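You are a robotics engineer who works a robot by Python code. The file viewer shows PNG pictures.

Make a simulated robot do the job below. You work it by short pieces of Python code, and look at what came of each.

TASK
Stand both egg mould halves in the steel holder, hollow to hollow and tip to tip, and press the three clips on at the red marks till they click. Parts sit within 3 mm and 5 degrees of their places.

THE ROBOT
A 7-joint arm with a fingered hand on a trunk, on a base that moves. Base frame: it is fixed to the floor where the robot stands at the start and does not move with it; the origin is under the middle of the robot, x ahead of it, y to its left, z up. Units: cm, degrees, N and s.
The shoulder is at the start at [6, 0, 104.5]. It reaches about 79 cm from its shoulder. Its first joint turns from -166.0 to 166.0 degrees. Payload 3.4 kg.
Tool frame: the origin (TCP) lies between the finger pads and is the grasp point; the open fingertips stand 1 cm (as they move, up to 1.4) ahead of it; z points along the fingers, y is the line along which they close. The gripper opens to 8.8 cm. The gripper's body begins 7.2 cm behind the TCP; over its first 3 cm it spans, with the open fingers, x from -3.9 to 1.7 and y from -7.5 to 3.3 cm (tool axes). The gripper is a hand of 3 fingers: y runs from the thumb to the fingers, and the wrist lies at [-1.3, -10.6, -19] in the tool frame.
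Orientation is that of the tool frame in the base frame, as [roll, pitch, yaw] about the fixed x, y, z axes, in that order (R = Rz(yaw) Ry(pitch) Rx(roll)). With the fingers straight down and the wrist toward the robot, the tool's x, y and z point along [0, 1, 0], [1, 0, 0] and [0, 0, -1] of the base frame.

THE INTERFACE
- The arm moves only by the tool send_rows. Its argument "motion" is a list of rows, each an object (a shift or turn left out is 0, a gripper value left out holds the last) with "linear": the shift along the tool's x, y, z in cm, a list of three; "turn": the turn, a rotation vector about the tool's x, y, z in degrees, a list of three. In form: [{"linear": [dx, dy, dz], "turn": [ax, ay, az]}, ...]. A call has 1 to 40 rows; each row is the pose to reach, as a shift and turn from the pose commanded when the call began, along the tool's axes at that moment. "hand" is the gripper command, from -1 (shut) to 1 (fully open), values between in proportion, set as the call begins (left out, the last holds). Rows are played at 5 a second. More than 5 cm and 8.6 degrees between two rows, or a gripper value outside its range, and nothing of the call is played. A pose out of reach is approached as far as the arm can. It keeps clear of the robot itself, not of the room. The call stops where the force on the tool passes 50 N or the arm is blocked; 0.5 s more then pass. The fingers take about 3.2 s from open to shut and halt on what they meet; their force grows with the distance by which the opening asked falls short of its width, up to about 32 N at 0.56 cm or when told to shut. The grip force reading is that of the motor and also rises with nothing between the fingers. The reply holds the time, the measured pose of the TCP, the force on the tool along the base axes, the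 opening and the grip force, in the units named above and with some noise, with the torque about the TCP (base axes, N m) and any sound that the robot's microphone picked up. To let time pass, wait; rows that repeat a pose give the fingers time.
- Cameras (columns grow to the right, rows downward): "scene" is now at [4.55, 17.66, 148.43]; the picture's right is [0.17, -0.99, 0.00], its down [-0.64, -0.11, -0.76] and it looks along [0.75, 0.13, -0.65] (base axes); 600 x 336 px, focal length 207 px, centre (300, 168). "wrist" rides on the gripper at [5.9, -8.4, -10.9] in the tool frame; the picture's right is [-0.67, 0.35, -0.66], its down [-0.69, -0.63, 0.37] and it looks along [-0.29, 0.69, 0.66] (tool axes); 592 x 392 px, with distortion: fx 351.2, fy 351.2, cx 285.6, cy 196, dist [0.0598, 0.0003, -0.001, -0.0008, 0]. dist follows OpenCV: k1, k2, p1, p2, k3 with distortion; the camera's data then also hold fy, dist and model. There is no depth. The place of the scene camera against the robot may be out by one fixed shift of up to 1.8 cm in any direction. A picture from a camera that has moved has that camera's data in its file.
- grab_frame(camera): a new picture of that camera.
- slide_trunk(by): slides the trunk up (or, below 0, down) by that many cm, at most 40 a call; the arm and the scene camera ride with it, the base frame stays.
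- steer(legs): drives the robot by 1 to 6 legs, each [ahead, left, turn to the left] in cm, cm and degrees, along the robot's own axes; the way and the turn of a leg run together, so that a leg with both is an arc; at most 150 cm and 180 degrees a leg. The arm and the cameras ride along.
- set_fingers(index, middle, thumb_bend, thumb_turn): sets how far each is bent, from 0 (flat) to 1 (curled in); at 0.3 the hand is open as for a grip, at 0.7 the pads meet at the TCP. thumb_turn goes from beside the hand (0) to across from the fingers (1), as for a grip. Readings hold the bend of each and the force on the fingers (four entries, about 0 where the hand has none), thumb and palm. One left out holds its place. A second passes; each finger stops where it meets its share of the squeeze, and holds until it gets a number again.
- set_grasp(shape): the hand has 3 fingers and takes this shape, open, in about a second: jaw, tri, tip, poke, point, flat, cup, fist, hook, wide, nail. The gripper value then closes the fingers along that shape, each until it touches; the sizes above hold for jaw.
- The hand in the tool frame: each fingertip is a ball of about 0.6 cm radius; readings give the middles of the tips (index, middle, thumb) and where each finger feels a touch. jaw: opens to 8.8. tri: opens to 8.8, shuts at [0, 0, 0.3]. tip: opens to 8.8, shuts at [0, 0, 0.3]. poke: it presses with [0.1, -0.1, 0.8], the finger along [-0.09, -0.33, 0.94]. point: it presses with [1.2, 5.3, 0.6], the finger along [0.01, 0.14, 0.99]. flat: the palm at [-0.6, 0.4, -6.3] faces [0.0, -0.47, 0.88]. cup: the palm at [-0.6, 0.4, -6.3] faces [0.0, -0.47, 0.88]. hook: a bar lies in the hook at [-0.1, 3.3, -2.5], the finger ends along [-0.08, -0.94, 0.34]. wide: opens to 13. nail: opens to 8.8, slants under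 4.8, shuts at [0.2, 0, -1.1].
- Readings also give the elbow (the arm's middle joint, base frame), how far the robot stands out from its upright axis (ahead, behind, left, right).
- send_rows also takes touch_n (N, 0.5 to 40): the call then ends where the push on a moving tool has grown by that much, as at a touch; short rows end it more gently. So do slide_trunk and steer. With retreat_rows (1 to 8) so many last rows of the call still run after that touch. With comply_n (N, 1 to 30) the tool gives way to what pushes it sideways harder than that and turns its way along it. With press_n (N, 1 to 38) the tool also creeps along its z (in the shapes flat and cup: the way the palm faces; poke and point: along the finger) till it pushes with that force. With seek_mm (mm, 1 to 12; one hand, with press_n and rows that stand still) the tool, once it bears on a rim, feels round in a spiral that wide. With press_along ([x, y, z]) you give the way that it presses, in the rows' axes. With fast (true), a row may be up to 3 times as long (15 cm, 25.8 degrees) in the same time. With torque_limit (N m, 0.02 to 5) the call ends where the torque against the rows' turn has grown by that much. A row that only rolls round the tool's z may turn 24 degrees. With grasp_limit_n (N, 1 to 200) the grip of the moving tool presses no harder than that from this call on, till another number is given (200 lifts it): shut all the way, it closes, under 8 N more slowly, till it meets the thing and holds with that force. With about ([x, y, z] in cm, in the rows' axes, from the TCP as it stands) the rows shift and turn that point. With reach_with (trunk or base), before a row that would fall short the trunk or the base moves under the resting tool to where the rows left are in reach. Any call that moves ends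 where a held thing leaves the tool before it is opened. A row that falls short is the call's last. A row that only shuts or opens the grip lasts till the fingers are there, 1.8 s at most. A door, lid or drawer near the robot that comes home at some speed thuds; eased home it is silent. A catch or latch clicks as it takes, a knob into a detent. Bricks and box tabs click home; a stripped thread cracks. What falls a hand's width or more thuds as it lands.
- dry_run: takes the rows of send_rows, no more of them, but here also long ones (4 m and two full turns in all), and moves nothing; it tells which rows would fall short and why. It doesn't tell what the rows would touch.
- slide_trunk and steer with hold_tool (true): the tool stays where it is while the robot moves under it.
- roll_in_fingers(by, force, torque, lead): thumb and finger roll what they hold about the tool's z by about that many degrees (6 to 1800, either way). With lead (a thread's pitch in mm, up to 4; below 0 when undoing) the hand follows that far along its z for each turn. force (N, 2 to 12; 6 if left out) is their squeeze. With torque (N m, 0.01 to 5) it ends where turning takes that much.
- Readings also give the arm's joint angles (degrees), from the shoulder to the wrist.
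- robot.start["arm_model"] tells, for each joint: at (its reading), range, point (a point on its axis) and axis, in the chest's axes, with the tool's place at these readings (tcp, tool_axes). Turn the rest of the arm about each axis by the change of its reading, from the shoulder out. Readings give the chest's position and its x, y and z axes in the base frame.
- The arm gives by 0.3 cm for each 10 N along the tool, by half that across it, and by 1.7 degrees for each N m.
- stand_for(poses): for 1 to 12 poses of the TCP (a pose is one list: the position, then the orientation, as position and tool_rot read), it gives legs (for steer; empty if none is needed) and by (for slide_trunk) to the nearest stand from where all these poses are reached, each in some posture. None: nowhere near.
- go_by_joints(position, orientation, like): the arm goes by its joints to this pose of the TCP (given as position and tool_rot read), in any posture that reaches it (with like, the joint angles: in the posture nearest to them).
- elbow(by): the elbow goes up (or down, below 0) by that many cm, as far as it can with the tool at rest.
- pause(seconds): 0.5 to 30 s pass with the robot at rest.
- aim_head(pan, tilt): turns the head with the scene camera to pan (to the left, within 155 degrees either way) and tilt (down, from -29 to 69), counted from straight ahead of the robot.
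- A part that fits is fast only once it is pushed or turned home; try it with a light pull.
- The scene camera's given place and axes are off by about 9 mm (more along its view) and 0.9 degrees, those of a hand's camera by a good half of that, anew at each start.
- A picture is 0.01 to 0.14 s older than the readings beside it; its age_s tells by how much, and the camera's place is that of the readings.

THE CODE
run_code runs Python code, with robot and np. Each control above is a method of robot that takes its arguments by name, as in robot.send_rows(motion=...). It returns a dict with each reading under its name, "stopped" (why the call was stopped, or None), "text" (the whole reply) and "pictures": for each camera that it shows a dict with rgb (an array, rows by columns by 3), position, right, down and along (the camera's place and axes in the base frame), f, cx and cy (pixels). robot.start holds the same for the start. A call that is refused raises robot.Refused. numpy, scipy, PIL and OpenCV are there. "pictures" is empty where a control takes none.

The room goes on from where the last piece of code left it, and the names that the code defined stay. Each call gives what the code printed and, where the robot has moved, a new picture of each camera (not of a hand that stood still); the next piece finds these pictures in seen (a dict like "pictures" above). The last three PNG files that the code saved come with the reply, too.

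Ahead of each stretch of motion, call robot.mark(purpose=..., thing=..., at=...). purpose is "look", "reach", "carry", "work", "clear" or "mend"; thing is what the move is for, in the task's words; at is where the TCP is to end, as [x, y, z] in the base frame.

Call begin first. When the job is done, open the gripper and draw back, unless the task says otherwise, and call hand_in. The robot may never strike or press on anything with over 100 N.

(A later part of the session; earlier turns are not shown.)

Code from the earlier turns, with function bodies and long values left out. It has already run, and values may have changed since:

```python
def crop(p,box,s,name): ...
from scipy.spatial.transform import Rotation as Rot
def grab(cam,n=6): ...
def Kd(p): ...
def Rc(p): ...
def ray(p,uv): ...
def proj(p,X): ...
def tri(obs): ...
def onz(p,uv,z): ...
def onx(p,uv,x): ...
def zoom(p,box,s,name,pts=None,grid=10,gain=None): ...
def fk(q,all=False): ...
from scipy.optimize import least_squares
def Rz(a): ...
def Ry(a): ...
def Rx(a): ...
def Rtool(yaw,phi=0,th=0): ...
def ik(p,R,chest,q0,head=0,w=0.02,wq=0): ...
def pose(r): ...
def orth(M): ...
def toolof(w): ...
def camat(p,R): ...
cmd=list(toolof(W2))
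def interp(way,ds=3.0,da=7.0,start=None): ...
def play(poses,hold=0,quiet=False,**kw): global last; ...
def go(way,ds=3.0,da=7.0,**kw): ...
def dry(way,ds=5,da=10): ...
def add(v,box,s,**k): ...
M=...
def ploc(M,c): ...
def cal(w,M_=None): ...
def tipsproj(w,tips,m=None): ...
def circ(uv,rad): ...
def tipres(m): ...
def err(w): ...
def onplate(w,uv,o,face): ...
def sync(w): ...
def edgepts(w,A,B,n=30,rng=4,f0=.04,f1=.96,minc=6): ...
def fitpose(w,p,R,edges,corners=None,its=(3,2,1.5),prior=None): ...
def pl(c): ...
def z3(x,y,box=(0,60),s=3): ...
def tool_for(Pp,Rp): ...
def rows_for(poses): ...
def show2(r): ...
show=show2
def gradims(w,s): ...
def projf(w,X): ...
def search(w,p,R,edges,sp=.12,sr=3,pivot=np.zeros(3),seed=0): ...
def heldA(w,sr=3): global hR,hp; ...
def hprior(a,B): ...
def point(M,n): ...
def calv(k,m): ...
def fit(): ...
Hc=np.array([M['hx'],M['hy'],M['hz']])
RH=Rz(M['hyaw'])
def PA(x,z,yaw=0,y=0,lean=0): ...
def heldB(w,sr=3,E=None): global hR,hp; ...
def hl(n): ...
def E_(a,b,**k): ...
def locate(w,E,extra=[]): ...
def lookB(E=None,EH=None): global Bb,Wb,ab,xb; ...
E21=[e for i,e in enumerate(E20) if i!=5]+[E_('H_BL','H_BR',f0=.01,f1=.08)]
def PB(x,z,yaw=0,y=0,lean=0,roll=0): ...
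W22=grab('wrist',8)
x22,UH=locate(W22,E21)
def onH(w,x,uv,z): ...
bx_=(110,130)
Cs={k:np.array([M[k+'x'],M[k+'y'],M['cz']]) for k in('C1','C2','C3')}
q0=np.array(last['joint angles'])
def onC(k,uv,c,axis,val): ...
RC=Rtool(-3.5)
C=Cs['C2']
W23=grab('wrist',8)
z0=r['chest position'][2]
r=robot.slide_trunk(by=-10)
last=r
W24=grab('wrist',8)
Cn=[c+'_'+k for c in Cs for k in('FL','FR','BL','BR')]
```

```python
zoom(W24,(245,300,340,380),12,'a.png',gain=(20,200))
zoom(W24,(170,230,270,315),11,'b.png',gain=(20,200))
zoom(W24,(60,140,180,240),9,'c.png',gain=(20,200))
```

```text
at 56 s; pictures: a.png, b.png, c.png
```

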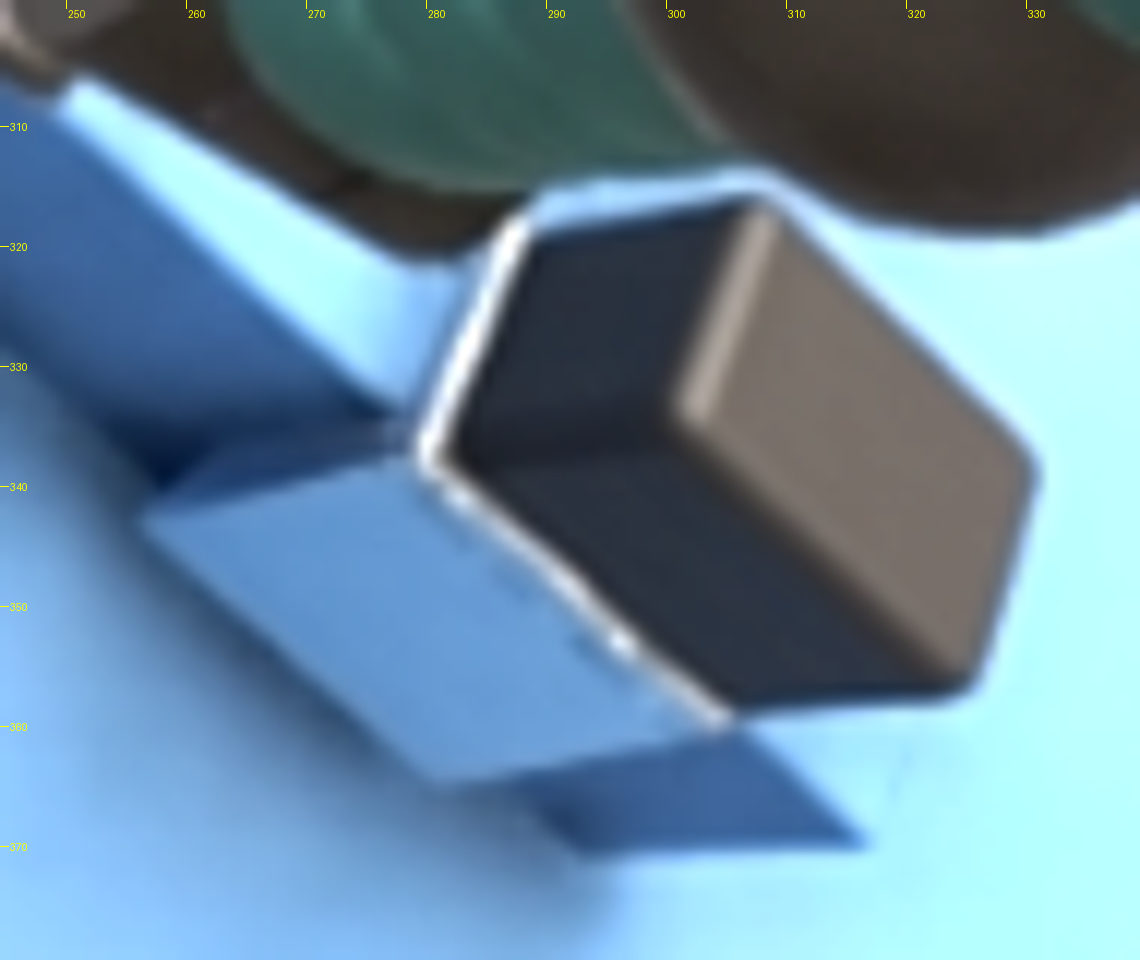

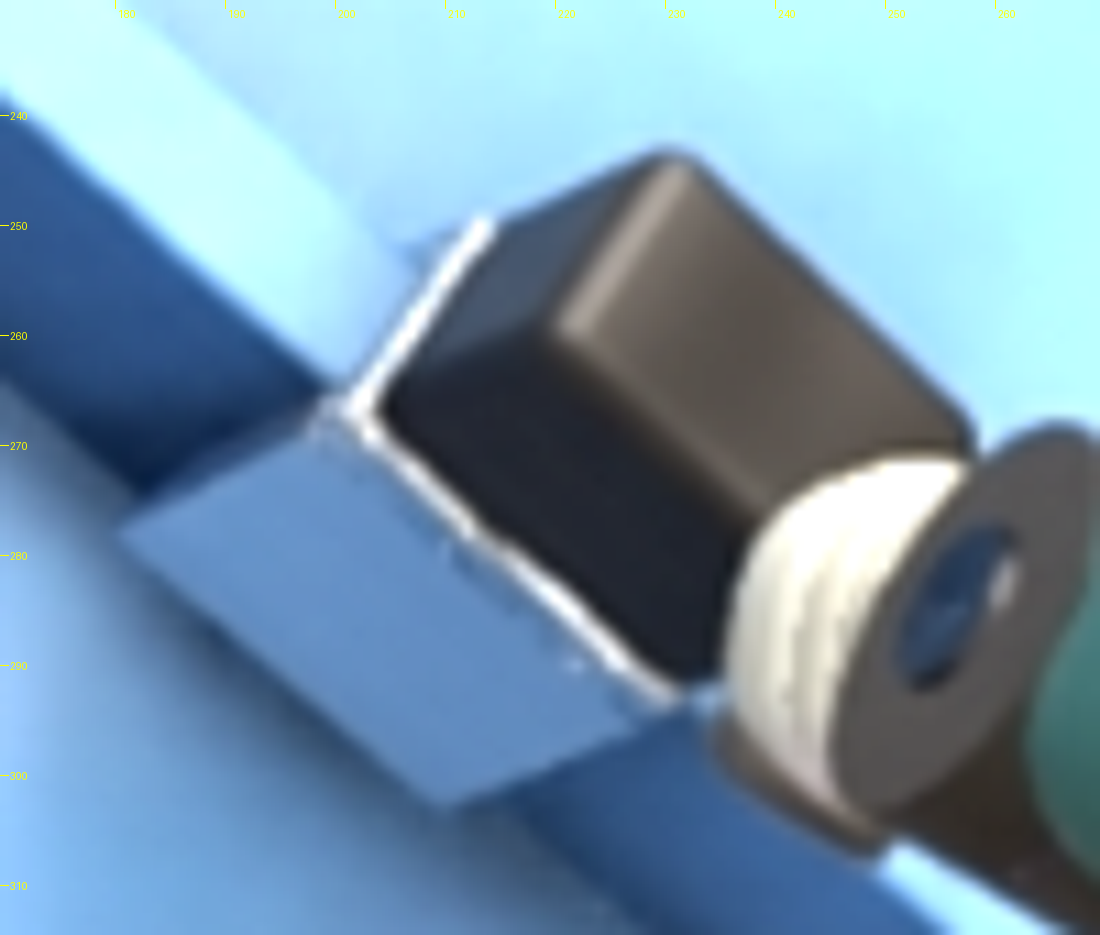

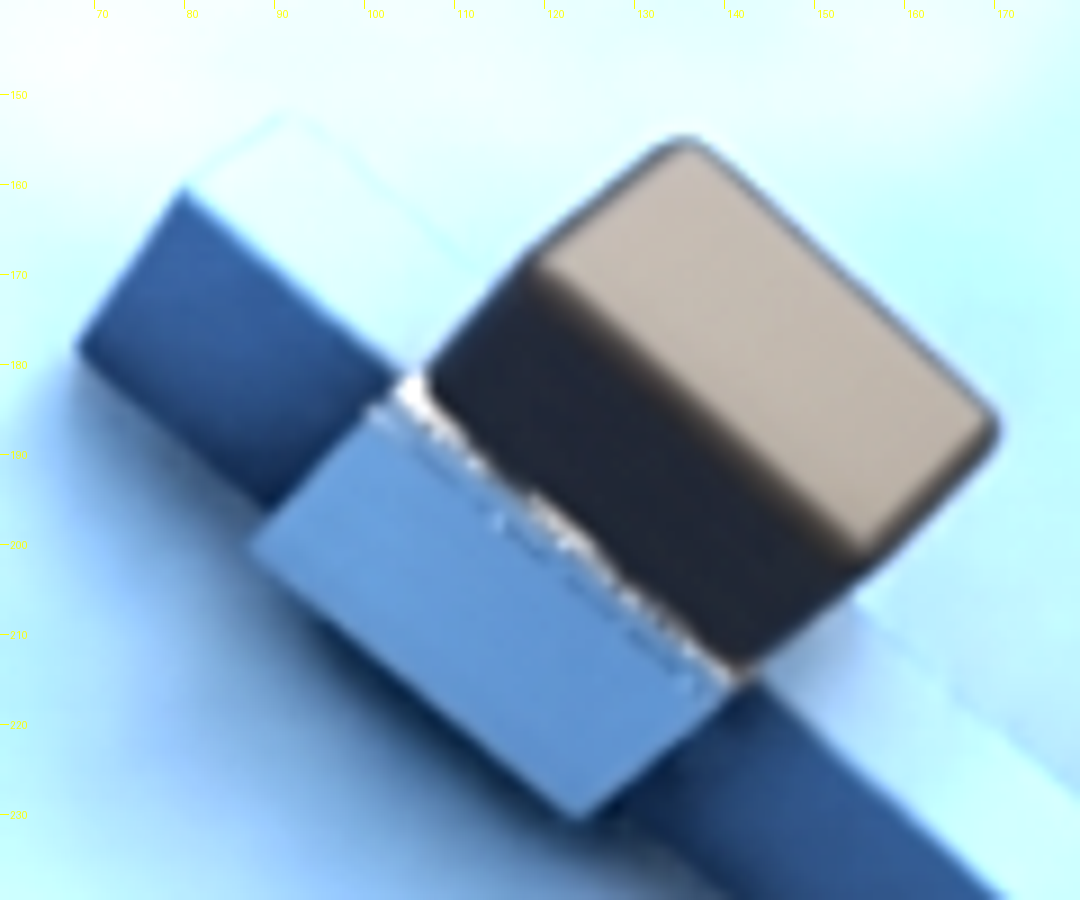

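```python
co=[]
def addc(c,box,s,**k):
    for n,q in k.items(): co.append((c,n,z3(*q,box,s)))
addc('C3',(245,300),12,tBL=(772,190),tBR=(1050,462),tFR=(975,698),bFL=(443,465),bBL=(532,232),bFR=(735,715),lFL=(132,520),lFR=(437,790))
addc('C2',(170,230),11,tBL=(675,135),tBR=(985,420),bFL=(375,415),bBL=(497,225),bFR=(680,688),lFL=(113,535),lFR=(443,812))
addc('C1',(60,140),9,tBL=(685,125),tBR=(1010,425),tFL=(520,258),tFR=(858,585),bFL=(425,375),bFR=(738,668),lFL=(245,545),lFR=(578,825))
def cp(n,d=None):
    bw,bl,bh,lw,ll,lh=CD if d is None else d
    sx=-1 if n[1]=='F' else 1;sy=1 if n[2]=='L' else -1
    return np.array({'t':[sx*bw,sy*bl,0],'b':[sx*bw,sy*bl,-bh],'u':[sx*lw,sy*ll,-bh],'l':[sx*lw,sy*ll,-lh]}[n[0]])
c24=cal(W24);c4=calv('W4',M);c3=calv('W3',M)
ex_=[(c4,'C1','lFR',z3(400,315,(0,235),8)),(c4,'C1','lBR',z3(515,420,(0,235),8)),(c3,'C1','lFL',z3(100,287,(10,160),9)),(c3,'C1','lFR',z3(157,495,(10,160),9)),(c3,'C2','lFL',z3(250,860,(10,160),9)),(c3,'C2','lFR',z3(310,1080,(10,160),9)),(c3,'C3','lFL',z3(240,320,(30,290),10)),(c3,'C3','lFR',z3(298,590,(30,290),10))]
def f(x): return np.r_[np.ravel([projf(c24,Cs[c]+x[6:9]+RH@cp(n,x[:6]))-uv for c,n,uv in co]),np.ravel([projf(w,Cs[c]+RH@cp(n,x[:6]))-uv for w,c,n,uv in ex_])]
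s=least_squares(f,[.6,1.1,1.5,.7,1.15,3.6,0,0,0]);CD=s.x[:6];x24=s.x[6:];print(CD,x24,np.sqrt((s.fun**2).mean()))
a_,v_=ray(c24,z3(225,440,(245,300),12));a_=RH.T@(a_-Cs['C3']-x24);v_=RH.T@v_;print('chamfer',a_+v_*(CD[4]-a_[1])/v_[1])
for q in((186,186),(76,347)):
    a_,v_=ray(c24,z3(*q,(60,140),9));a_=RH.T@(a_-Cs['C1']-x24);v_=RH.T@v_;print('rail',a_+v_*(-.38-a_[0])/v_[0])
print('true tool',toolof(W24)[0]-x24,'cmd',cmd[0])
```

```text
[0.59  1.03  1.512 0.795 1.115 3.63 ] [-0.011  0.055  0.037] 0.49787329275326214
chamfer [-0.404  1.115 -3.179]
rail [-0.38   2.432 -1.888]
rail [-0.38   2.43  -3.983]
true tool [61.32   5.713 98.086] cmd [61.104  5.897 98.162]
at 56 s; pictures: none, as the robot has not moved
```

```python
cmd[0]=toolof(W24)[0]-x24;cmd[1]=toolof(W24)[1]
G=Cs['C2']+RH@[0.02,0.1,-0.4]
r=go([(G+[0,0,1.6],RC),(G+[0,0,.6],RC),(G+[0,0,.15],RC),(G,RC)],ds=1.6)
W25=grab('wrist',8);err(W25)
def ce(a,b,**k): return (cp(a),cp(b),dict(dict(n=12,f0=.15,f1=.85),**k))
def clipedges(c): 
    o=RH.T@(Cs[c]-Hc);return [(e[0]+o,e[1]+o,e[2]) for e in(ce('tBL','tBR'),ce('tBR','tFR'),ce('bFL','bFR'),ce('tFR','bFR'),ce('lFL','lFR'))]
x25,U=locate(W25,clipedges('C1'));print('true-cmd',toolof(W25)[0]-x25-cmd[0])
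zoom(W25,(100,100,400,392),4,'a.png',grid=20,pts=np.r_[U,proj(cal(W25),[Cs[c]+x25+RH@cp(n) for c in Cs for n in('tBL','tFL','bFL','lFL','lFR','bFR','tFR')])])
```

```text
stopped: None; clock: 57.5; position: [61.17, 5.94, 94.8]; tool_rot: [179.8, -0.1, 86.3]; ft_force: [0.0, 0.6, -0.2]; wrist_torque: [0.04, -0.02, 0.0]; grip_width: 2.93; grip_force: 0.1; finger forces: [0.0, 0.0, 0.1, 0.0, 0.0, 0.0]; fingertips: [[0.38, 2.13, 0.35], [-0.97, 2.14, 0.4], [0.03, -2.22, 0.34]]
tool [61.102  5.87  94.843] minus cmd [-0.028  0.024 -0.148] rot(base) [ 0.217 -0.197 -0.356]
score 7.61
holder appears at [-0.15   0.021  0.115] n 58 med 0.17
true-cmd [ 0.12  -0.006 -0.264]
at 57 s; pictures: scene, wrist, a.png
```

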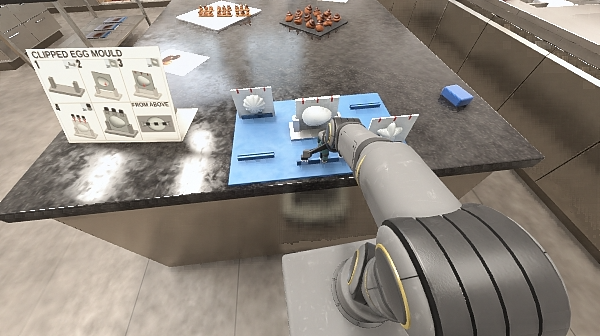

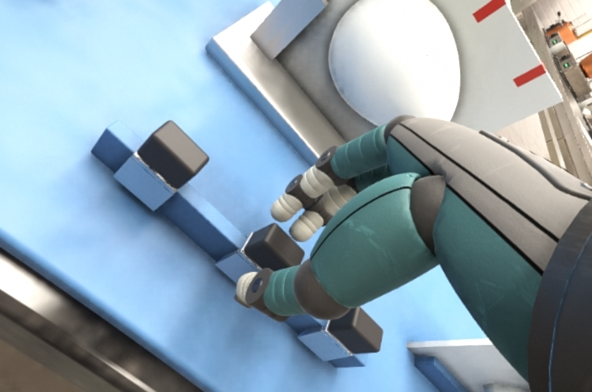

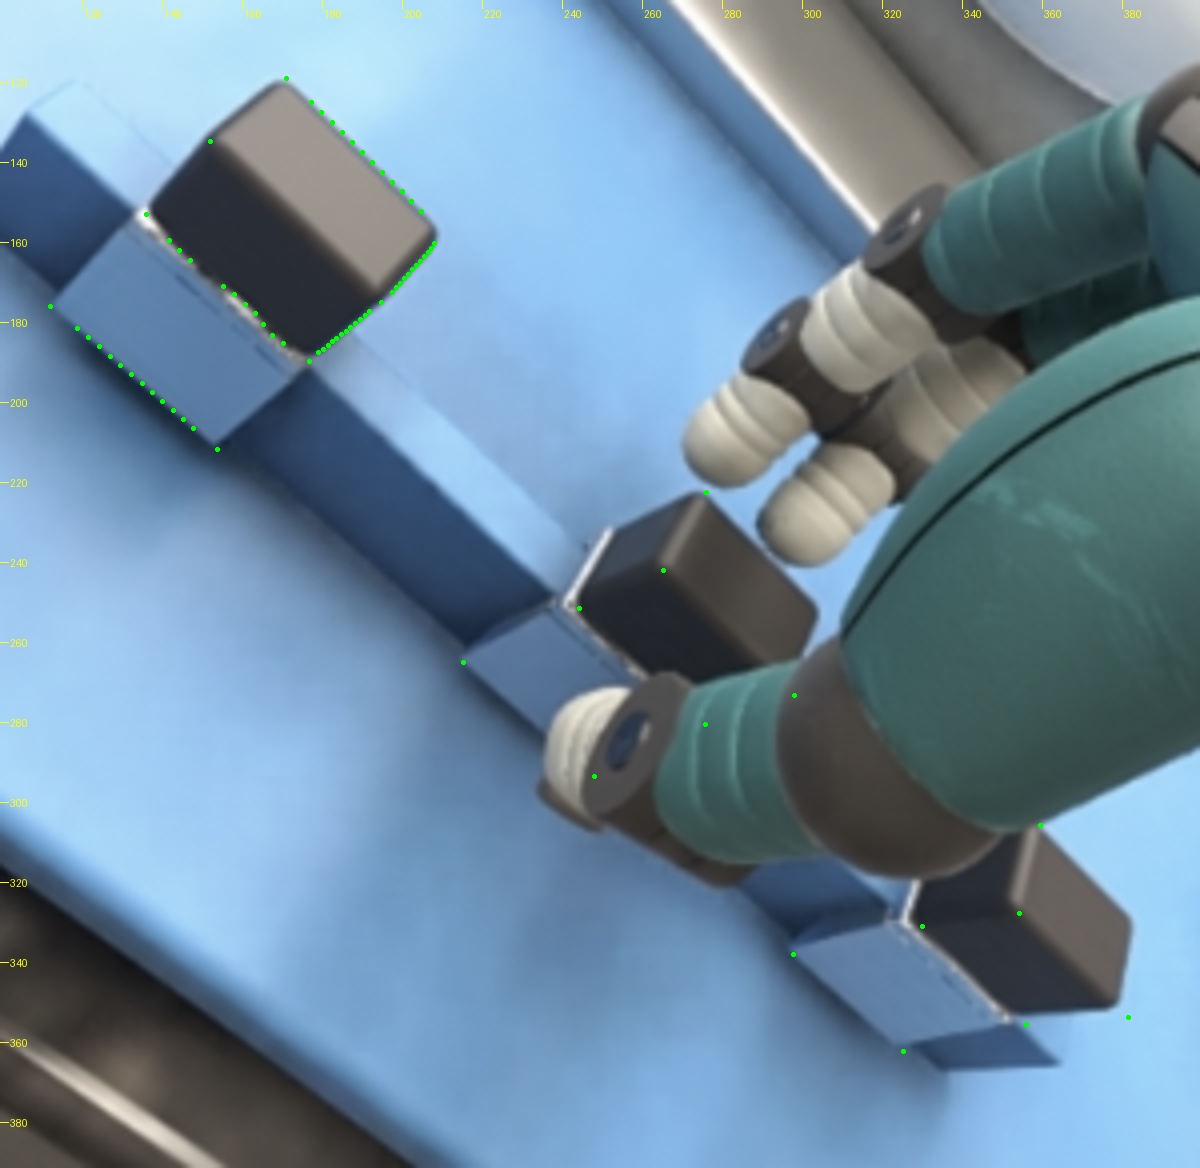

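```python
r=play([(G+[0,0,.06],RC)],hand=-1,grasp_limit_n=18,hold=3)
W26=grab('wrist',8);err(W26)
zoom(W26,(190,170,340,320),7,'a.png',pts=proj(cal(W26),[Cs['C2']+RH@cp(n) for n in('tBL','tFL','bFL','lFL','lFR','bFR','tFR','tBR')]))
```

```text
stopped: None; clock: 59.4; position: [61.2, 5.84, 94.92]; tool_rot: [179.8, -0.1, 86.3]; ft_force: [-0.6, 0.1, -0.9]; mean force: [-0.16, -0.04, 0.1]; wrist_torque: [0.0, 0.01, 0.0]; grip_width: 0.61; grip_force: 18.1; finger forces: [10.8, 7.4, 0.0, 0.1, 18.1, 0.0]; fingertips: [[0.59, 0.91, 0.4], [-1.01, 1.03, 0.46], [-0.02, -1.02, 0.26]]; touch: [[0.59, 0.61, 0.37], [-0.91, 0.55, 0.27], [-0.02, -0.75, 0.31]]
tool [61.052  5.824 94.941] minus cmd [-0.078 -0.022 -0.111] rot(base) [ 0.161 -0.134 -0.25 ]
at 59 s; pictures: scene, wrist, a.png
```

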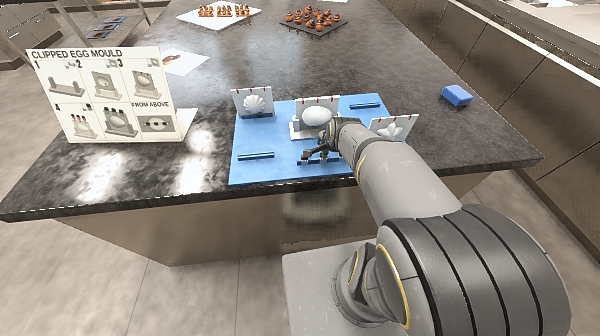

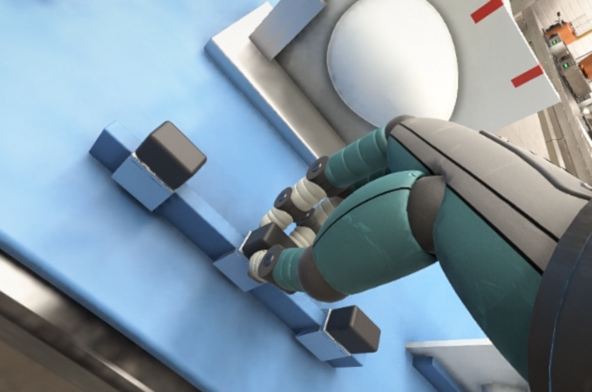

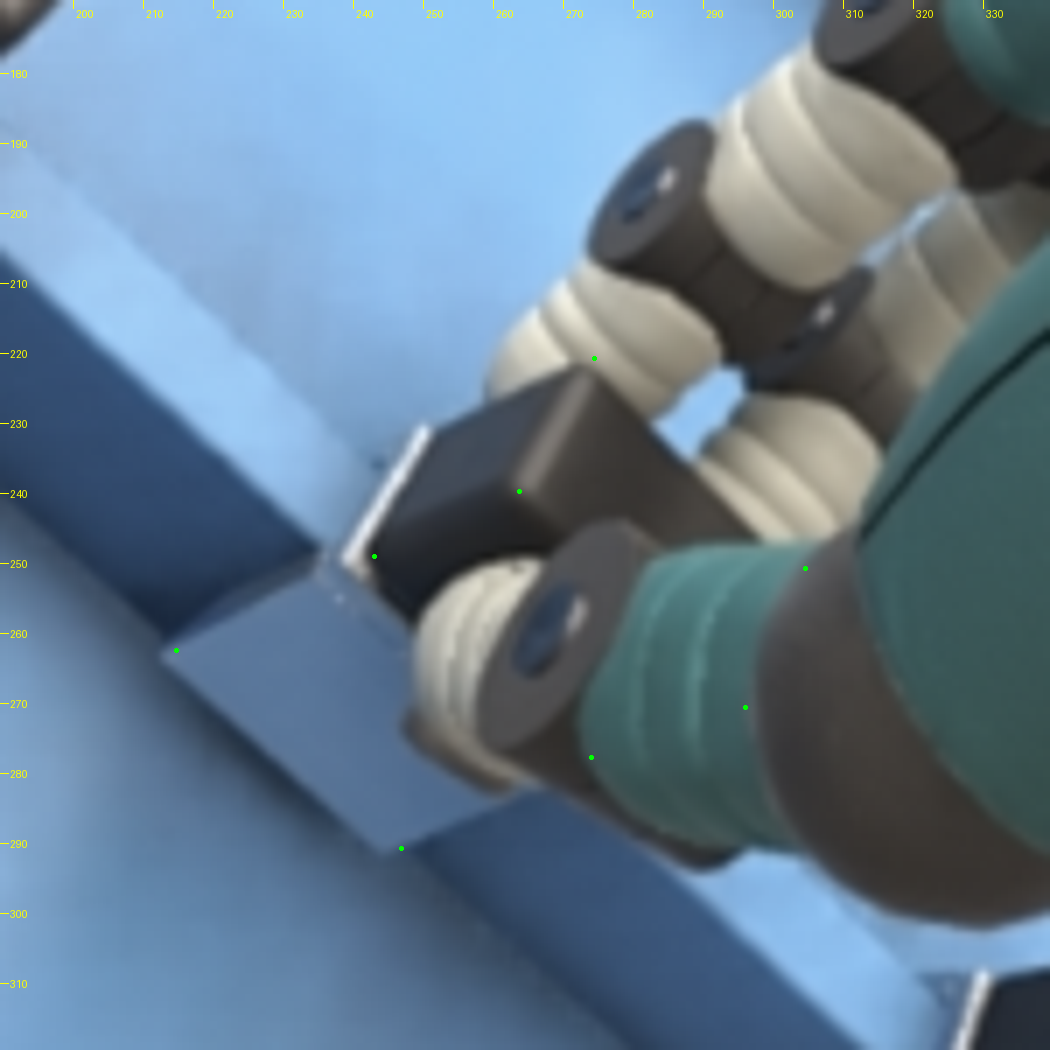

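```python
cmd[0]=cmd[0]+[0,0,-0.12]
hp,hR=RC.T@(Cs['C2']-cmd[0]),RC.T@RH
hp0,hR0=hp.copy(),hR.copy()
def PC(x,y,z,yaw=0,lean=0,roll=0):
    # mouth centre of the clip, z counted from the rim's top
    Rp=RH@Rz(yaw)@Ry(lean)@Rx(roll)
    return tool_for(Hc+RH@[x,y,M['h']+z]+Rp@[0,0,CD[5]],Rp)
def carry_clip(y,name):
    p=cmd[0].copy();T=PC(.12,y,.8)
    ps=[(p+[0,0,d],RC) for d in(.4,1.1,2.0,3.2)]
    d=T[0]-p
    ps+=interp([(p+[.12*d[0],.12*d[1],8.2],RC),(p+[.45*d[0],.45*d[1],d[2]-.8],RC),(T[0]+[-2.8,-.1*d[1],.8],RC),(T[0]+[-.8,0,.6],RC),(T[0]+[-.15,0,.2],RC),(T[0],RC)],ds=3.0,start=ps[-1])
    t=robot.dry_run(motion=rows_for(ps))['text'];print(len(ps),t[:60])
    assert t.startswith('every')
    robot.mark(purpose='carry',thing=name,at=PC(.12,y,-.3)[0].tolist())
    return play(ps)
r=carry_clip(-0.03,'middle clip')
W27=grab('wrist',10);err(W27)
x27,UH=locate(W27,E21);print('true-cmd',toolof(W27)[0]-x27-cmd[0])
p,R=toolof(W27)
zoom(W27,(0,60,420,392),3,'a.png',grid=20,pts=UH)
zoom(W27,(180,180,330,330),7,'b.png',pts=proj(cal(W27),[p+R@(hp+hR@cp(n)) for n in('tBL','tFL','bFL','lFL','lFR','bFR','tFR','tBR','lBL')]))
```

```text
14 every row is in reach
fingertips at the last pose, as now be
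stopped: None; clock: 62.8; position: [76.28, 5.03, 108.7]; tool_rot: [179.8, -0.1, 86.3]; ft_force: [-0.7, 0.1, -0.6]; wrist_torque: [0.03, 0.01, 0.01]; grip_width: 0.6; grip_force: 17.0; finger forces: [11.9, 7.0, 0.0, 0.0, 18.9, 0.0]; fingertips: [[0.83, 0.91, 0.27], [-0.89, 0.85, 0.26], [0.17, -1.08, 0.31]]; touch: [[0.82, 0.57, 0.31], [-0.9, 0.63, 0.35], [0.09, -0.71, 0.25]]
tool [ 76.226   4.937 108.844] minus cmd [0.009 0.045 0.138] rot(base) [ 0.156 -0.084 -0.219]
score 5.46
holder appears at [-0.099  0.109  0.057] n 126 med 0.17
true-cmd [ 0.101 -0.07   0.081]
at 63 s; pictures: scene, wrist, a.png, b.png
```

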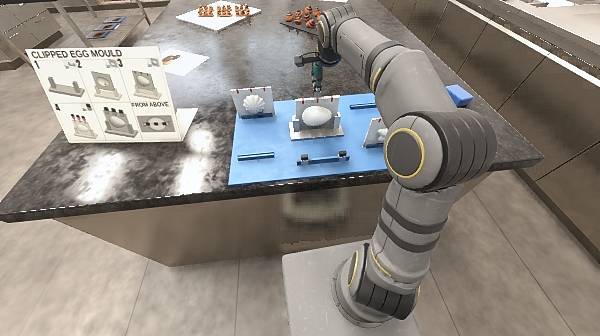

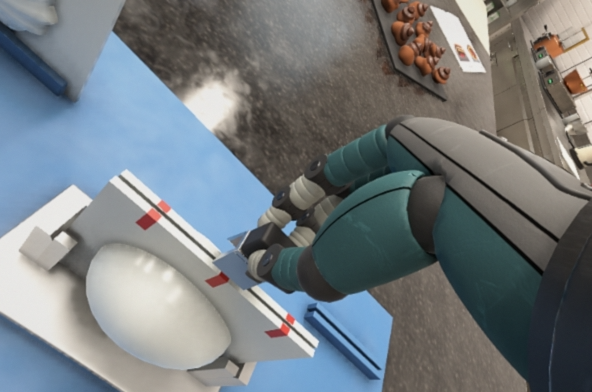

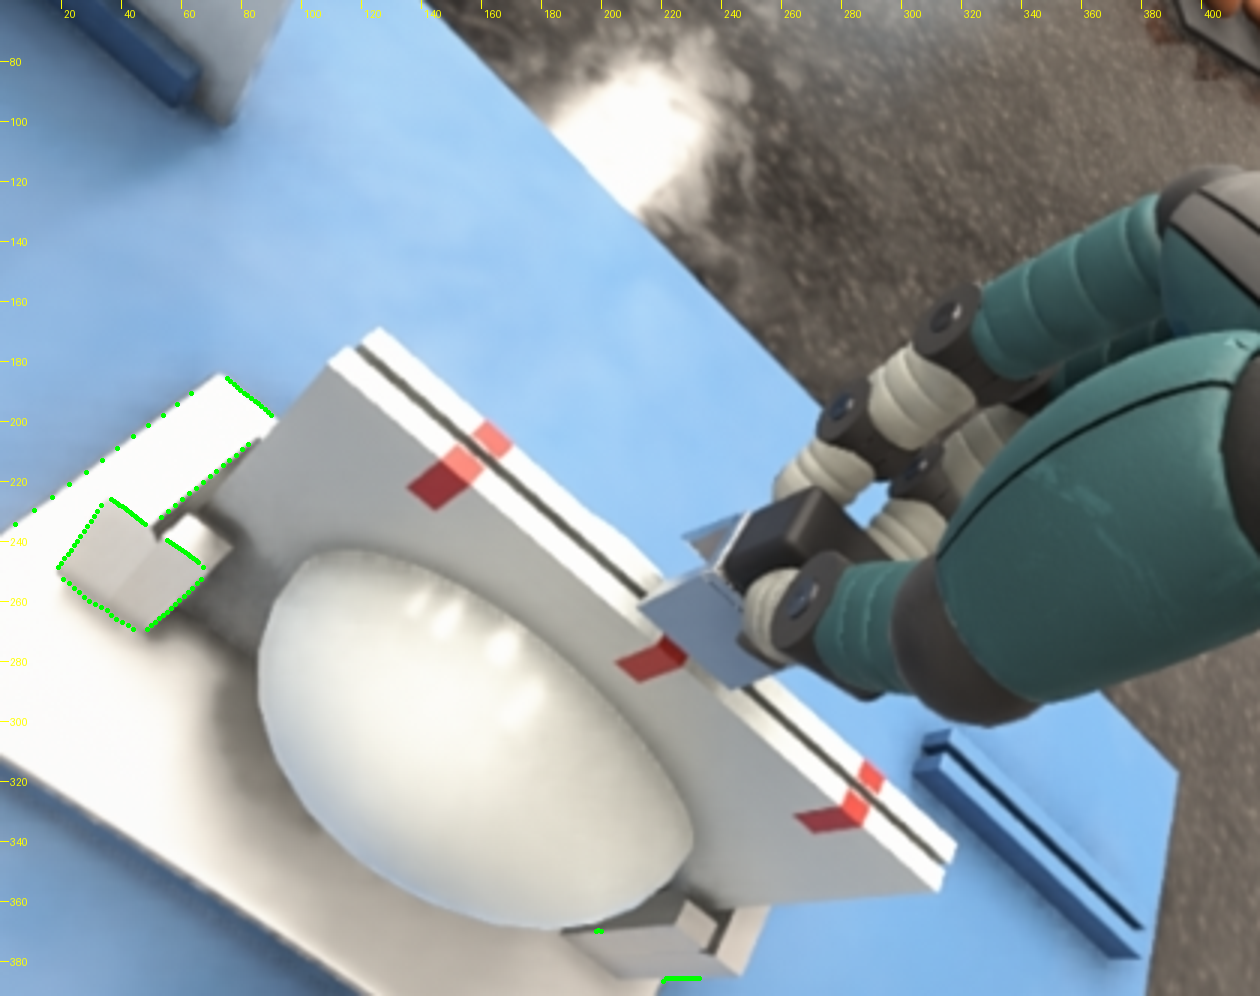

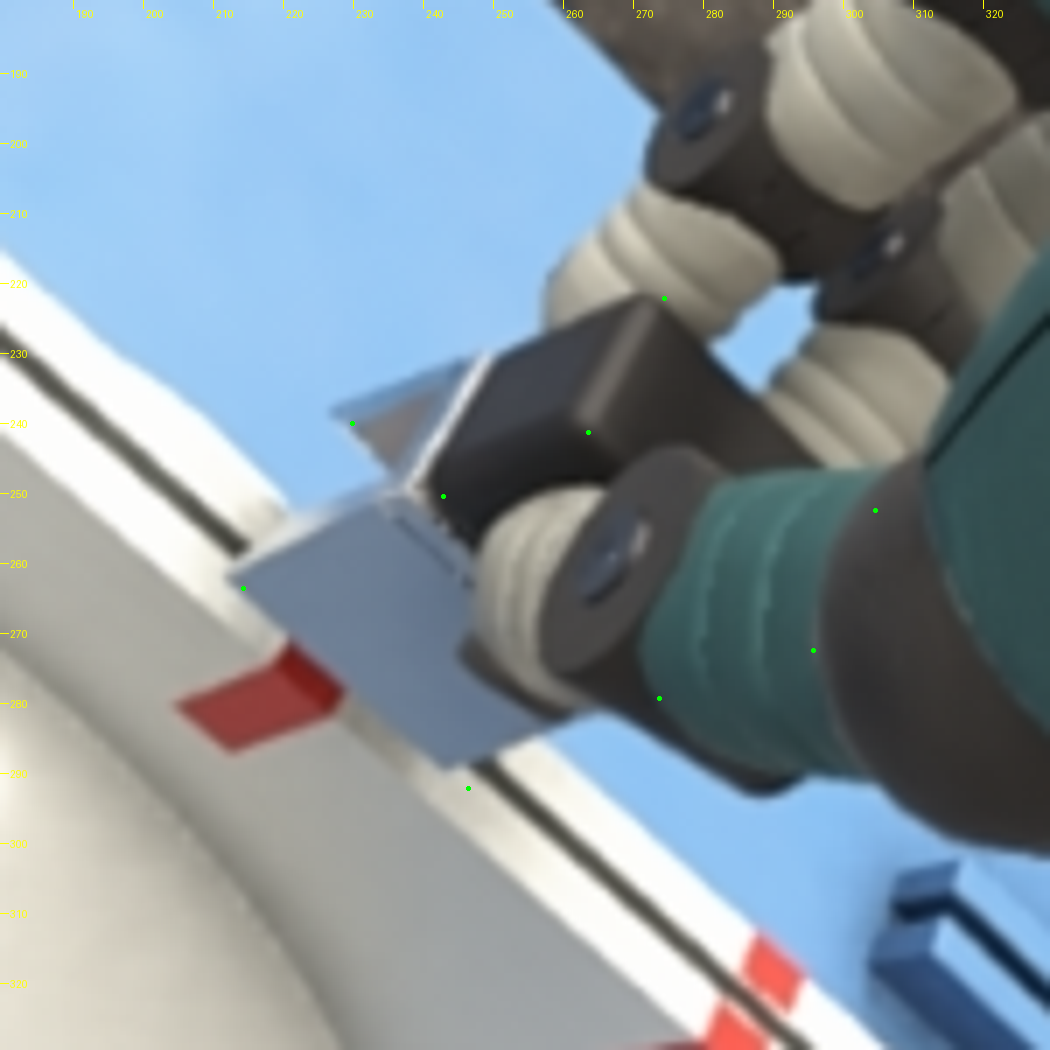

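```python
def clipedgesR(c): 
    o=RH.T@(Cs[c]-Hc);return [(e[0]+o,e[1]+o,e[2]) for e in(ce('tBL','tBR',f0=.3),ce('tBR','tFR'),ce('bFL','bFR'),ce('tFR','bFR'),ce('lFL','lFR'))]
x26,U=locate(W26,clipedges('C1')+clipedgesR('C3')+[E_('L_FOT','L_FOB'),E_('L_FIT','L_FIB'),E_('H_FL','H_BL',f0=.05,f1=.4)])
p26,R26=toolof(W26);print('clip in tool at grasp',R26.T@(Cs['C2']+x26-p26),'assumed',hp0)
hpg=R26.T@(Cs['C2']+x26-p26)
EC=[ce('lFL','lFR',f0=.08,f1=.92,n=16),ce('lFR','uFR',f0=.08,f1=.6),ce('tBL','bBL'),ce('tBL','tBR',f1=.7),ce('bFL','bBL'),ce('lBL','uBL',f0=.1,f1=.8),ce('lBL','lBR',f0=.04,f1=.25,n=8)]
def heldC(w,r,hz):
    global hp,hR
    p,R=toolof(w);c=cal(w);ft=np.array(r['fingertips']);ym=(ft[:2,1].mean()+ft[2,1])/2+.03
    def prior(a,B):
        t=R.T@(a+B@[0,0,-.8]-p);return np.r_[(t[1]-ym)/.05,(t[2]-.8-hz)/.06,Rot.from_matrix(R.T@B@hR0.T).as_rotvec(degrees=True)/4]
    a,B=search(c,p+R@hp,R@hR,EC,sp=.06,sr=2,pivot=np.array([0,0,-.8]))
    x=np.zeros(6)
    tf=lambda x:(a+x[:3],Rot.from_rotvec(x[3:],degrees=True).as_matrix()@B)
    for rng in(2,1.5):
        L=[];U=[];N=[];a1,B1=tf(x)
        for e in EC:
            for s,u,nn in edgepts(c,a1+B1@e[0],a1+B1@e[1],rng=rng,**e[2]): L.append(e[0]+(e[1]-e[0])*s);U.append(u);N.append(nn)
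        L,U,N=map(np.array,(L,U,N))
        s=least_squares(lambda x:np.r_[((projf(c,tf(x)[0]+L@tf(x)[1].T)-U)*N).sum(1)*.6,prior(*tf(x))],x,loss='soft_l1');x=s.x
    a,B=tf(x);hp,hR=R.T@(a-p),R.T@B
    print('clip in tool',hp,Rot.from_matrix(hR@hR0.T).as_rotvec(degrees=True),'med',np.median(np.abs(s.fun[:len(L)]))/.6)
    return a,B,U
aC,BC,U=heldC(W27,last,hpg[2])
mouth=aC+BC@[0,0,-CD[5]]
print('mouth rel holder',RH.T@(mouth-Hc-x27)-[0,0,M['h']],Rot.from_matrix(RH.T@BC).as_euler('xyz',degrees=True))
ERim=[(pl('tlf'),pl('trf'),dict(f1=.4)),(pl('tlf'),pl('trf'),dict(f0=.65)),(pl('tlf'),pl('blf'),dict(f1=.4)),(pl('trf'),pl('brf'),dict(f1=.4))]
aR,BR,U2=fitpose(cal(W27),Hc+x27+RH@[-.19,0,M['h']],RH,ERim,prior=lambda a,B:Rot.from_matrix(B@RH.T).as_rotvec(degrees=True)/.02)
print('front rim rel holder',RH.T@(aR-Hc-x27)-[0,0,M['h']],Rot.from_matrix(RH.T@BR).as_euler('xyz',degrees=True))
for n,q in dict(Bfl=(328,364),Abl=(379,327),Bfr=(940,892),Abr=(957,845),mB1=(462,464),mA1=(493,440),mB3=(856,808),mA3=(871,776),m2l=(655,650),m2r=(683,674)).items(): print(n,onH(W27,x27,z3(*q),M['h']))
zoom(W27,(180,180,330,330),7,'b.png',pts=U)
```

```text
score 7.12
holder appears at [-0.125  0.018 -0.031] n 153 med 0.27
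clip in tool at grasp [-0.054 -0.067 -0.421] assumed [-0.1  -0.02 -0.46]
score 6.7
clip in tool [ 0.057 -0.036 -0.43 ] [ 0.316  0.615 -0.213] med 0.20717643759544638
mouth rel holder [0.194 0.112 0.852] [ 0.776  0.239 -0.004]
n 113 med 0.09
front rim rel holder [-0.275  0.039  0.21 ] [ 0.001  0.    -0.001]
Bfl [-0.371  7.026 12.342]
Abl [ 0.673  6.964 12.342]
Bfr [-0.324 -7.187 12.342]
Abr [ 0.664 -7.24  12.342]
mB1 [-0.189  4.624 12.342]
mA1 [ 0.498  4.527 12.342]
mB3 [-0.184 -4.733 12.342]
mA3 [ 0.516 -4.78  12.342]
m2l [-0.45   0.223 12.342]
m2r [-0.446 -0.438 12.342]
at 63 s; pictures: b.png
```

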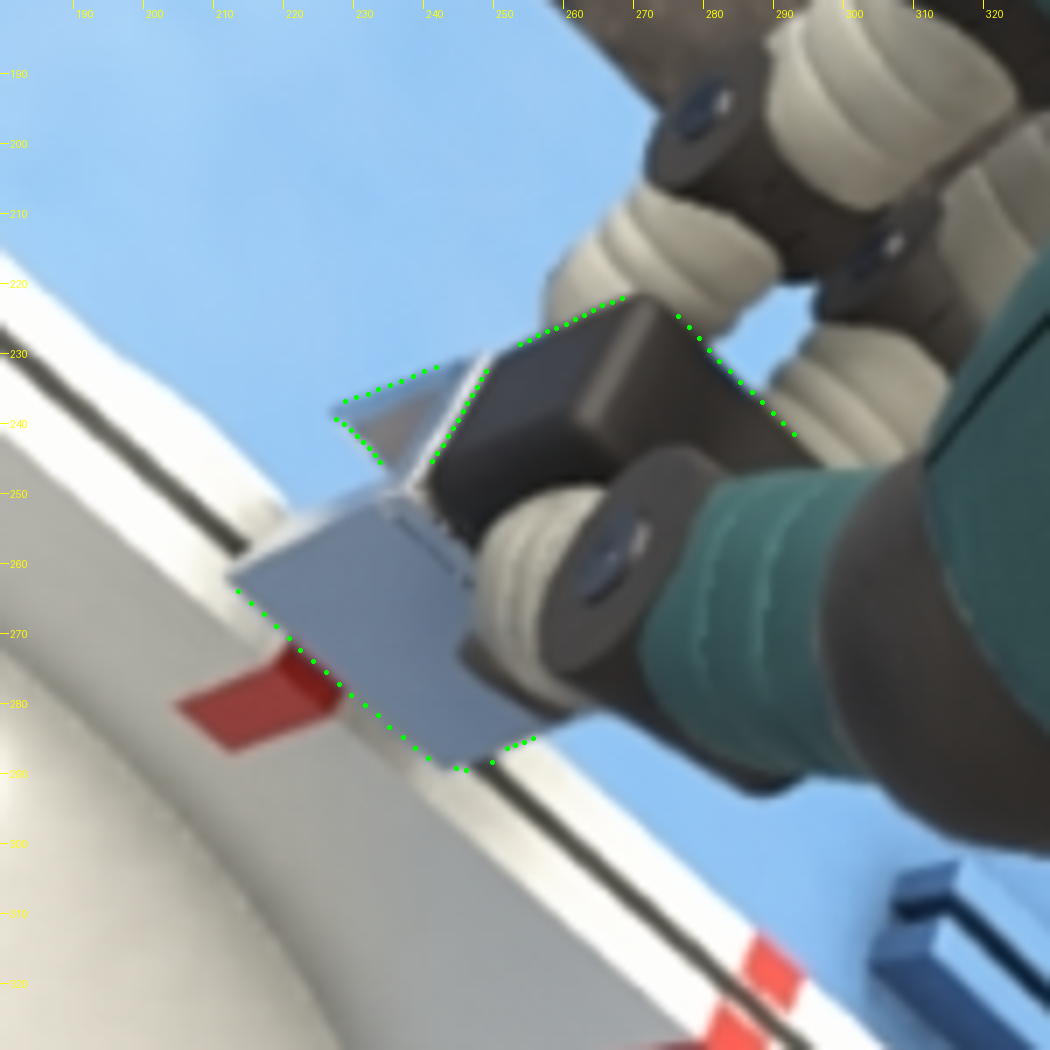

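```python
def relrows(ds): return [(cmd[0]+RH@np.array(d,float),cmd[1]) for d in ds]
def rim(w,x0):
    a,B,U=fitpose(cal(w),Hc+x0+RH@[-.23,0,M['h']+.1],RH,ERim,its=(3,2,1.5),prior=lambda a,B:Rot.from_matrix(B@RH.T).as_rotvec(degrees=True)/.02)
    return a,U
def lookC(y=0):
    global Wc,xc,aC,BC,aR
    Wc=grab('wrist',10)
    aC,BC,U=heldC(Wc,last,hp[2])
    a0,B0=search(cal(Wc),Hc+RH@[-.23,0,M['h']+.1],RH,ERim,sp=.15,sr=.02)
    aR,BR,U2=fitpose(cal(Wc),a0,RH,ERim,its=(2,1.5),prior=lambda a,B:Rot.from_matrix(B@RH.T).as_rotvec(degrees=True)/.02)
    print('front rim',RH.T@(aR-Hc)-[0,0,M['h']],'mouth rel front rim',RH.T@(aC+BC@[0,0,-CD[5]]-aR)-[0,y,0],'clip angles',Rot.from_matrix(RH.T@BC).as_euler('xyz',degrees=True))
    zoom(Wc,(0,60,420,392),3,'a.png',grid=20,pts=np.r_[U,U2])
    zoom(Wc,(180,180,330,330),7,'b.png')
r=play(relrows([(-.12,-.13,-.2),(-.12,-.13,-.45),(-.12,-.13,-.7),(-.12,-.13,-.85)]),touch_n=3)
lookC()
```

```text
stopped: None; clock: 64.2; position: [76.19, 4.75, 108.12]; tool_rot: [179.8, -0.1, 86.3]; ft_force: [-0.1, -0.7, 0.5]; wrist_torque: [-0.01, 0.01, -0.04]; grip_width: 0.53; grip_force: 17.7; finger forces: [12.8, 4.5, 0.1, 0.1, 17.2, 0.1]; fingertips: [[0.02, 1.11, 0.3], [-1.01, 0.73, 0.33], [0.35, -0.99, 0.36]]; touch: [[0.32, 0.88, 0.29], [-0.78, 0.26, 0.28], [0.35, -0.62, 0.29]]
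score 4.29
clip in tool [-0.024  0.06  -0.673] [ 0.8   -6.891  0.247] med 0.6273965327835784
score 6.93
n 113 med 0.06
front rim [-0.18   0.121  0.836] mouth rel front rim [ 0.388 -0.754 -0.456] clip angles [-6.701  0.597 -0.473]
at 64 s; pictures: scene, wrist, a.png, b.png
```

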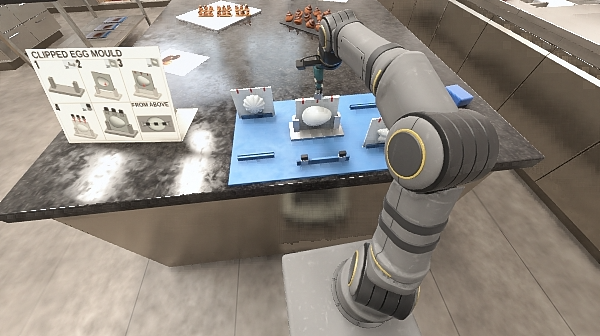

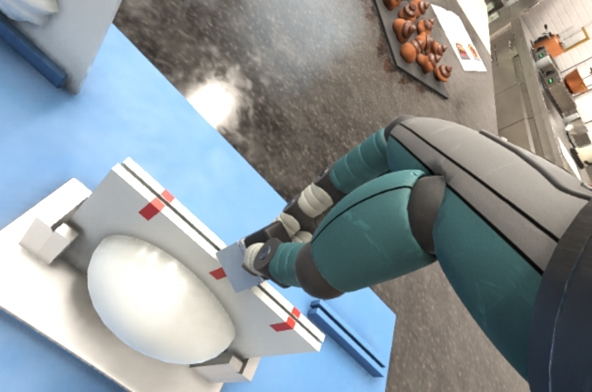

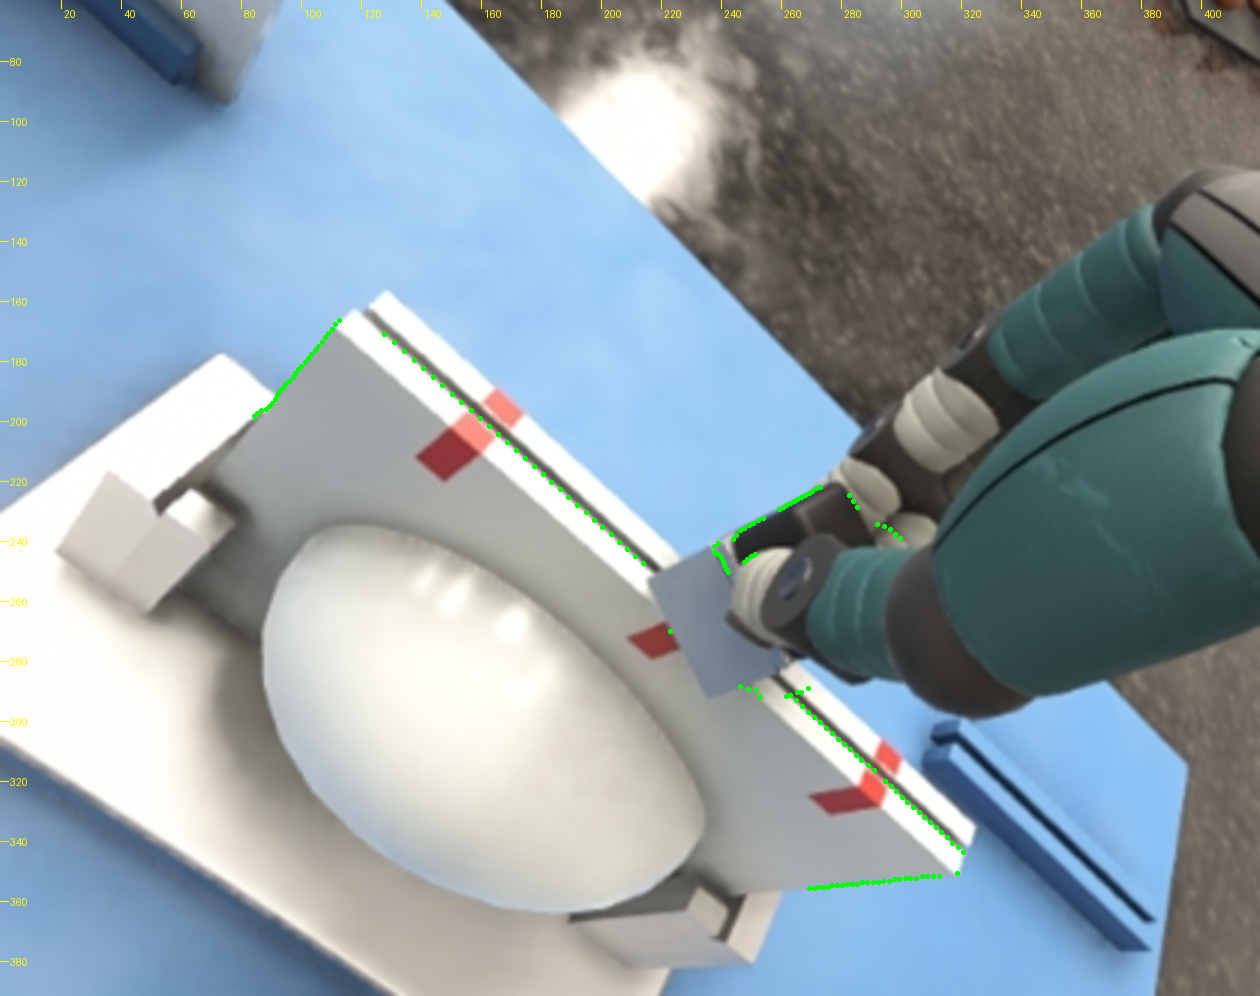

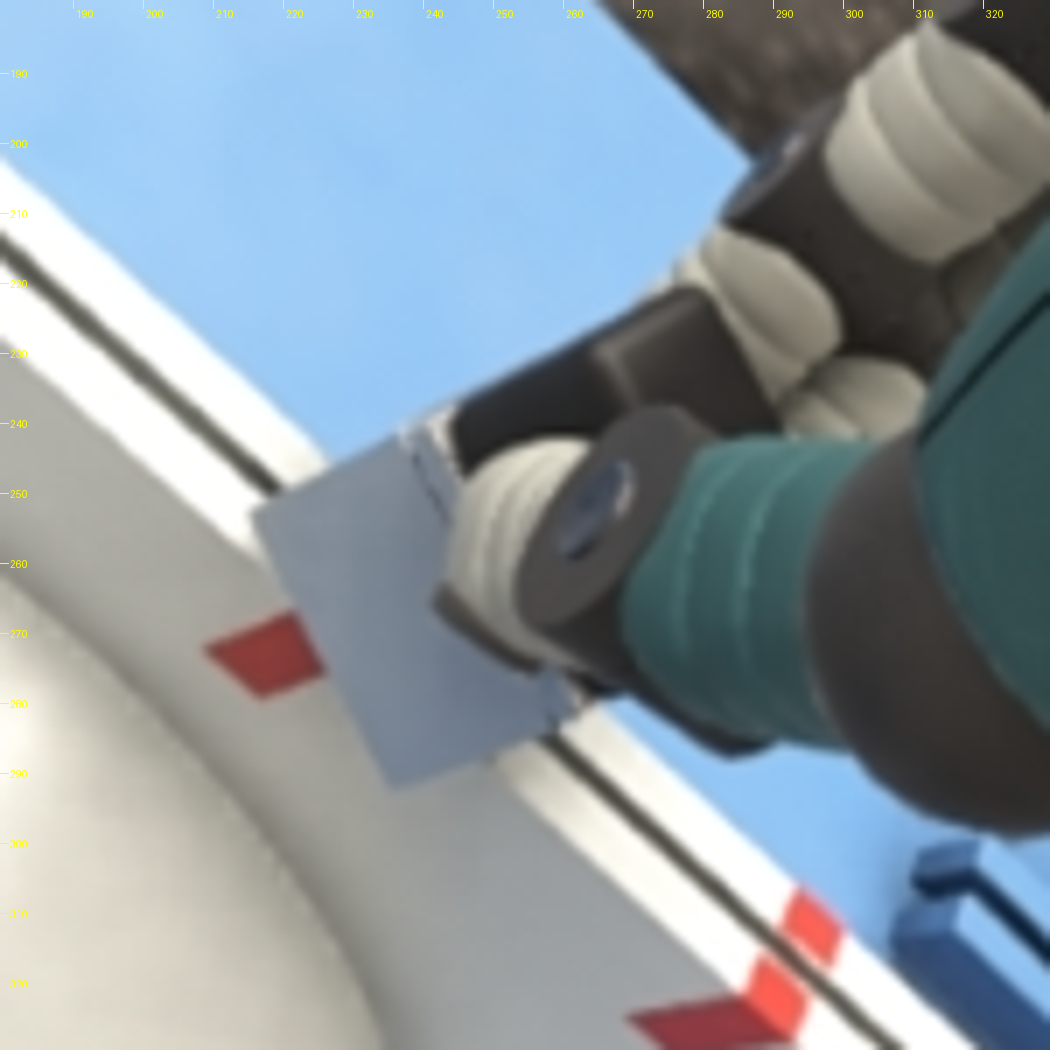

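```python
ERim=[(pl('tlf'),pl('trf'),dict(f1=.4)),(pl('tlf'),pl('trf'),dict(f0=.68)),(pl('tlf'),pl('blf'),dict(f1=.3)),(pl('trf'),pl('brf'),dict(f1=.4))]
def rimfit(w):
    x,_=locate(w,E21)
    a,B,U=fitpose(cal(w),Hc+x+RH@[-.25,0.02,M['h']+.15],RH,ERim,its=(2,1.5),prior=lambda a,B:Rot.from_matrix(B@RH.T).as_rotvec(degrees=True)/.02)
    print('front rim rel holder',RH.T@(a-Hc-x)-[0,0,M['h']],'tool rel rim',RH.T@(toolof(w)[0]-a));return a,U
aR27,_=rimfit(W27)
aR,U2=rimfit(Wc)
def clipcorners(w,r,C,hz,box=(180,180),s=7):
    global hp,hR
    p,R=toolof(w);c=cal(w);ft=np.array(r['fingertips']);mid=(ft[:2].mean(0)+ft[2])/2
    tf=lambda x:(x[:3],Rot.from_rotvec(x[3:],degrees=True).as_matrix()@hR0)
    def f(x):
        a,B=tf(x)
        return np.r_[np.ravel([projf(c,p+R@(a+B@cp(n)))-z3(*q,box,s) for n,q in C.items()])/.7,((B.T@(mid-a))[0]+.03)/.05,(a[2]-hz)/.08]
    s_=least_squares(f,[0,0,hz,0,0,0]);hp,hR=tf(s_.x);print('clip in tool',s_.x,'res',s_.fun.round(1))
    return p+R@hp,R@hR
aC,BC=clipcorners(Wc,last,dict(lFL=(250,513),lFR=(392,792),tBL=(703,278),tFL=(590,345),bFL=(445,420)),-.43)
print(Rot.from_matrix(RH.T@BC).as_euler('xyz',degrees=True))
for n in('lFL','lFR','lBL','lBR'):print(n,RH.T@(aC+BC@cp(n)-aR)-[.31,0,0])
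print('tips in clip frame',(np.array(last['fingertips'])-hp)@hR)
```

```text
score 5.46
holder appears at [-0.099  0.109  0.057] n 126 med 0.17
n 115 med 0.09
front rim rel holder [-0.273  0.036  0.205] tool rel rim [ 0.518 -0.029  3.846]
score 5.56
holder appears at [ 0.093  0.086 -0.058] n 130 med 0.17
n 120 med 0.07
front rim rel holder [-0.273  0.035  0.189] tool rel rim [ 0.371 -0.304  3.181]
clip in tool [ 0.013  0.047 -0.411  1.112 -1.171 23.921] res [-0.7 -0.5  0.6  0.4  0.2  0.3 -0.3 -0.1  0.3 -0.2  0.   0.2]
[ -1.114   0.743 -24.11 ]
lFL [-0.235  1.004 -0.048]
lFR [-1.145 -1.031 -0.005]
lBL [ 1.215  0.355 -0.069]
lBR [ 0.305 -1.68  -0.025]
tips in clip frame [[ 0.979  0.454 -0.686]
 [ 1.049 -0.641 -0.741]
 [-1.074 -0.093 -0.789]]
at 64 s; pictures: none, as the robot has not moved
```

```python
robot.mark(purpose='mend',thing='middle clip',at=(cmd[0]+[0,.2,.6]).tolist())
r=play(relrows([(0,.1,.4),(0,.2,.6)]),grasp_limit_n=10,hold=3)
Wc=grab('wrist',10)
aR,U2=rimfit(Wc)
zoom(Wc,(180,180,330,330),7,'b.png')
```

```text
stopped: None; clock: 65.4; position: [76.08, 4.97, 108.48]; tool_rot: [179.8, -0.1, 86.3]; ft_force: [-0.7, 0.5, -0.5]; mean force: [0.48, -0.4, -0.35]; wrist_torque: [0.0, 0.02, 0.02]; grip_width: 0.67; grip_force: 10.1; finger forces: [6.2, 4.8, 0.0, 0.1, 10.8, 0.0]; fingertips: [[0.54, 0.88, 0.35], [-0.92, 1.07, 0.45], [-0.01, -1.05, 0.33]]; touch: [[0.51, 0.66, 0.3], [-0.93, 0.61, 0.44], [0.02, -0.73, 0.27]]
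score 5.46
holder appears at [-0.115  0.003  0.036] n 134 med 0.22
n 116 med 0.11
front rim rel holder [-0.25   0.041  0.148] tool rel rim [ 0.337 -0.069  3.645]
at 65 s; pictures: scene, wrist, b.png
```

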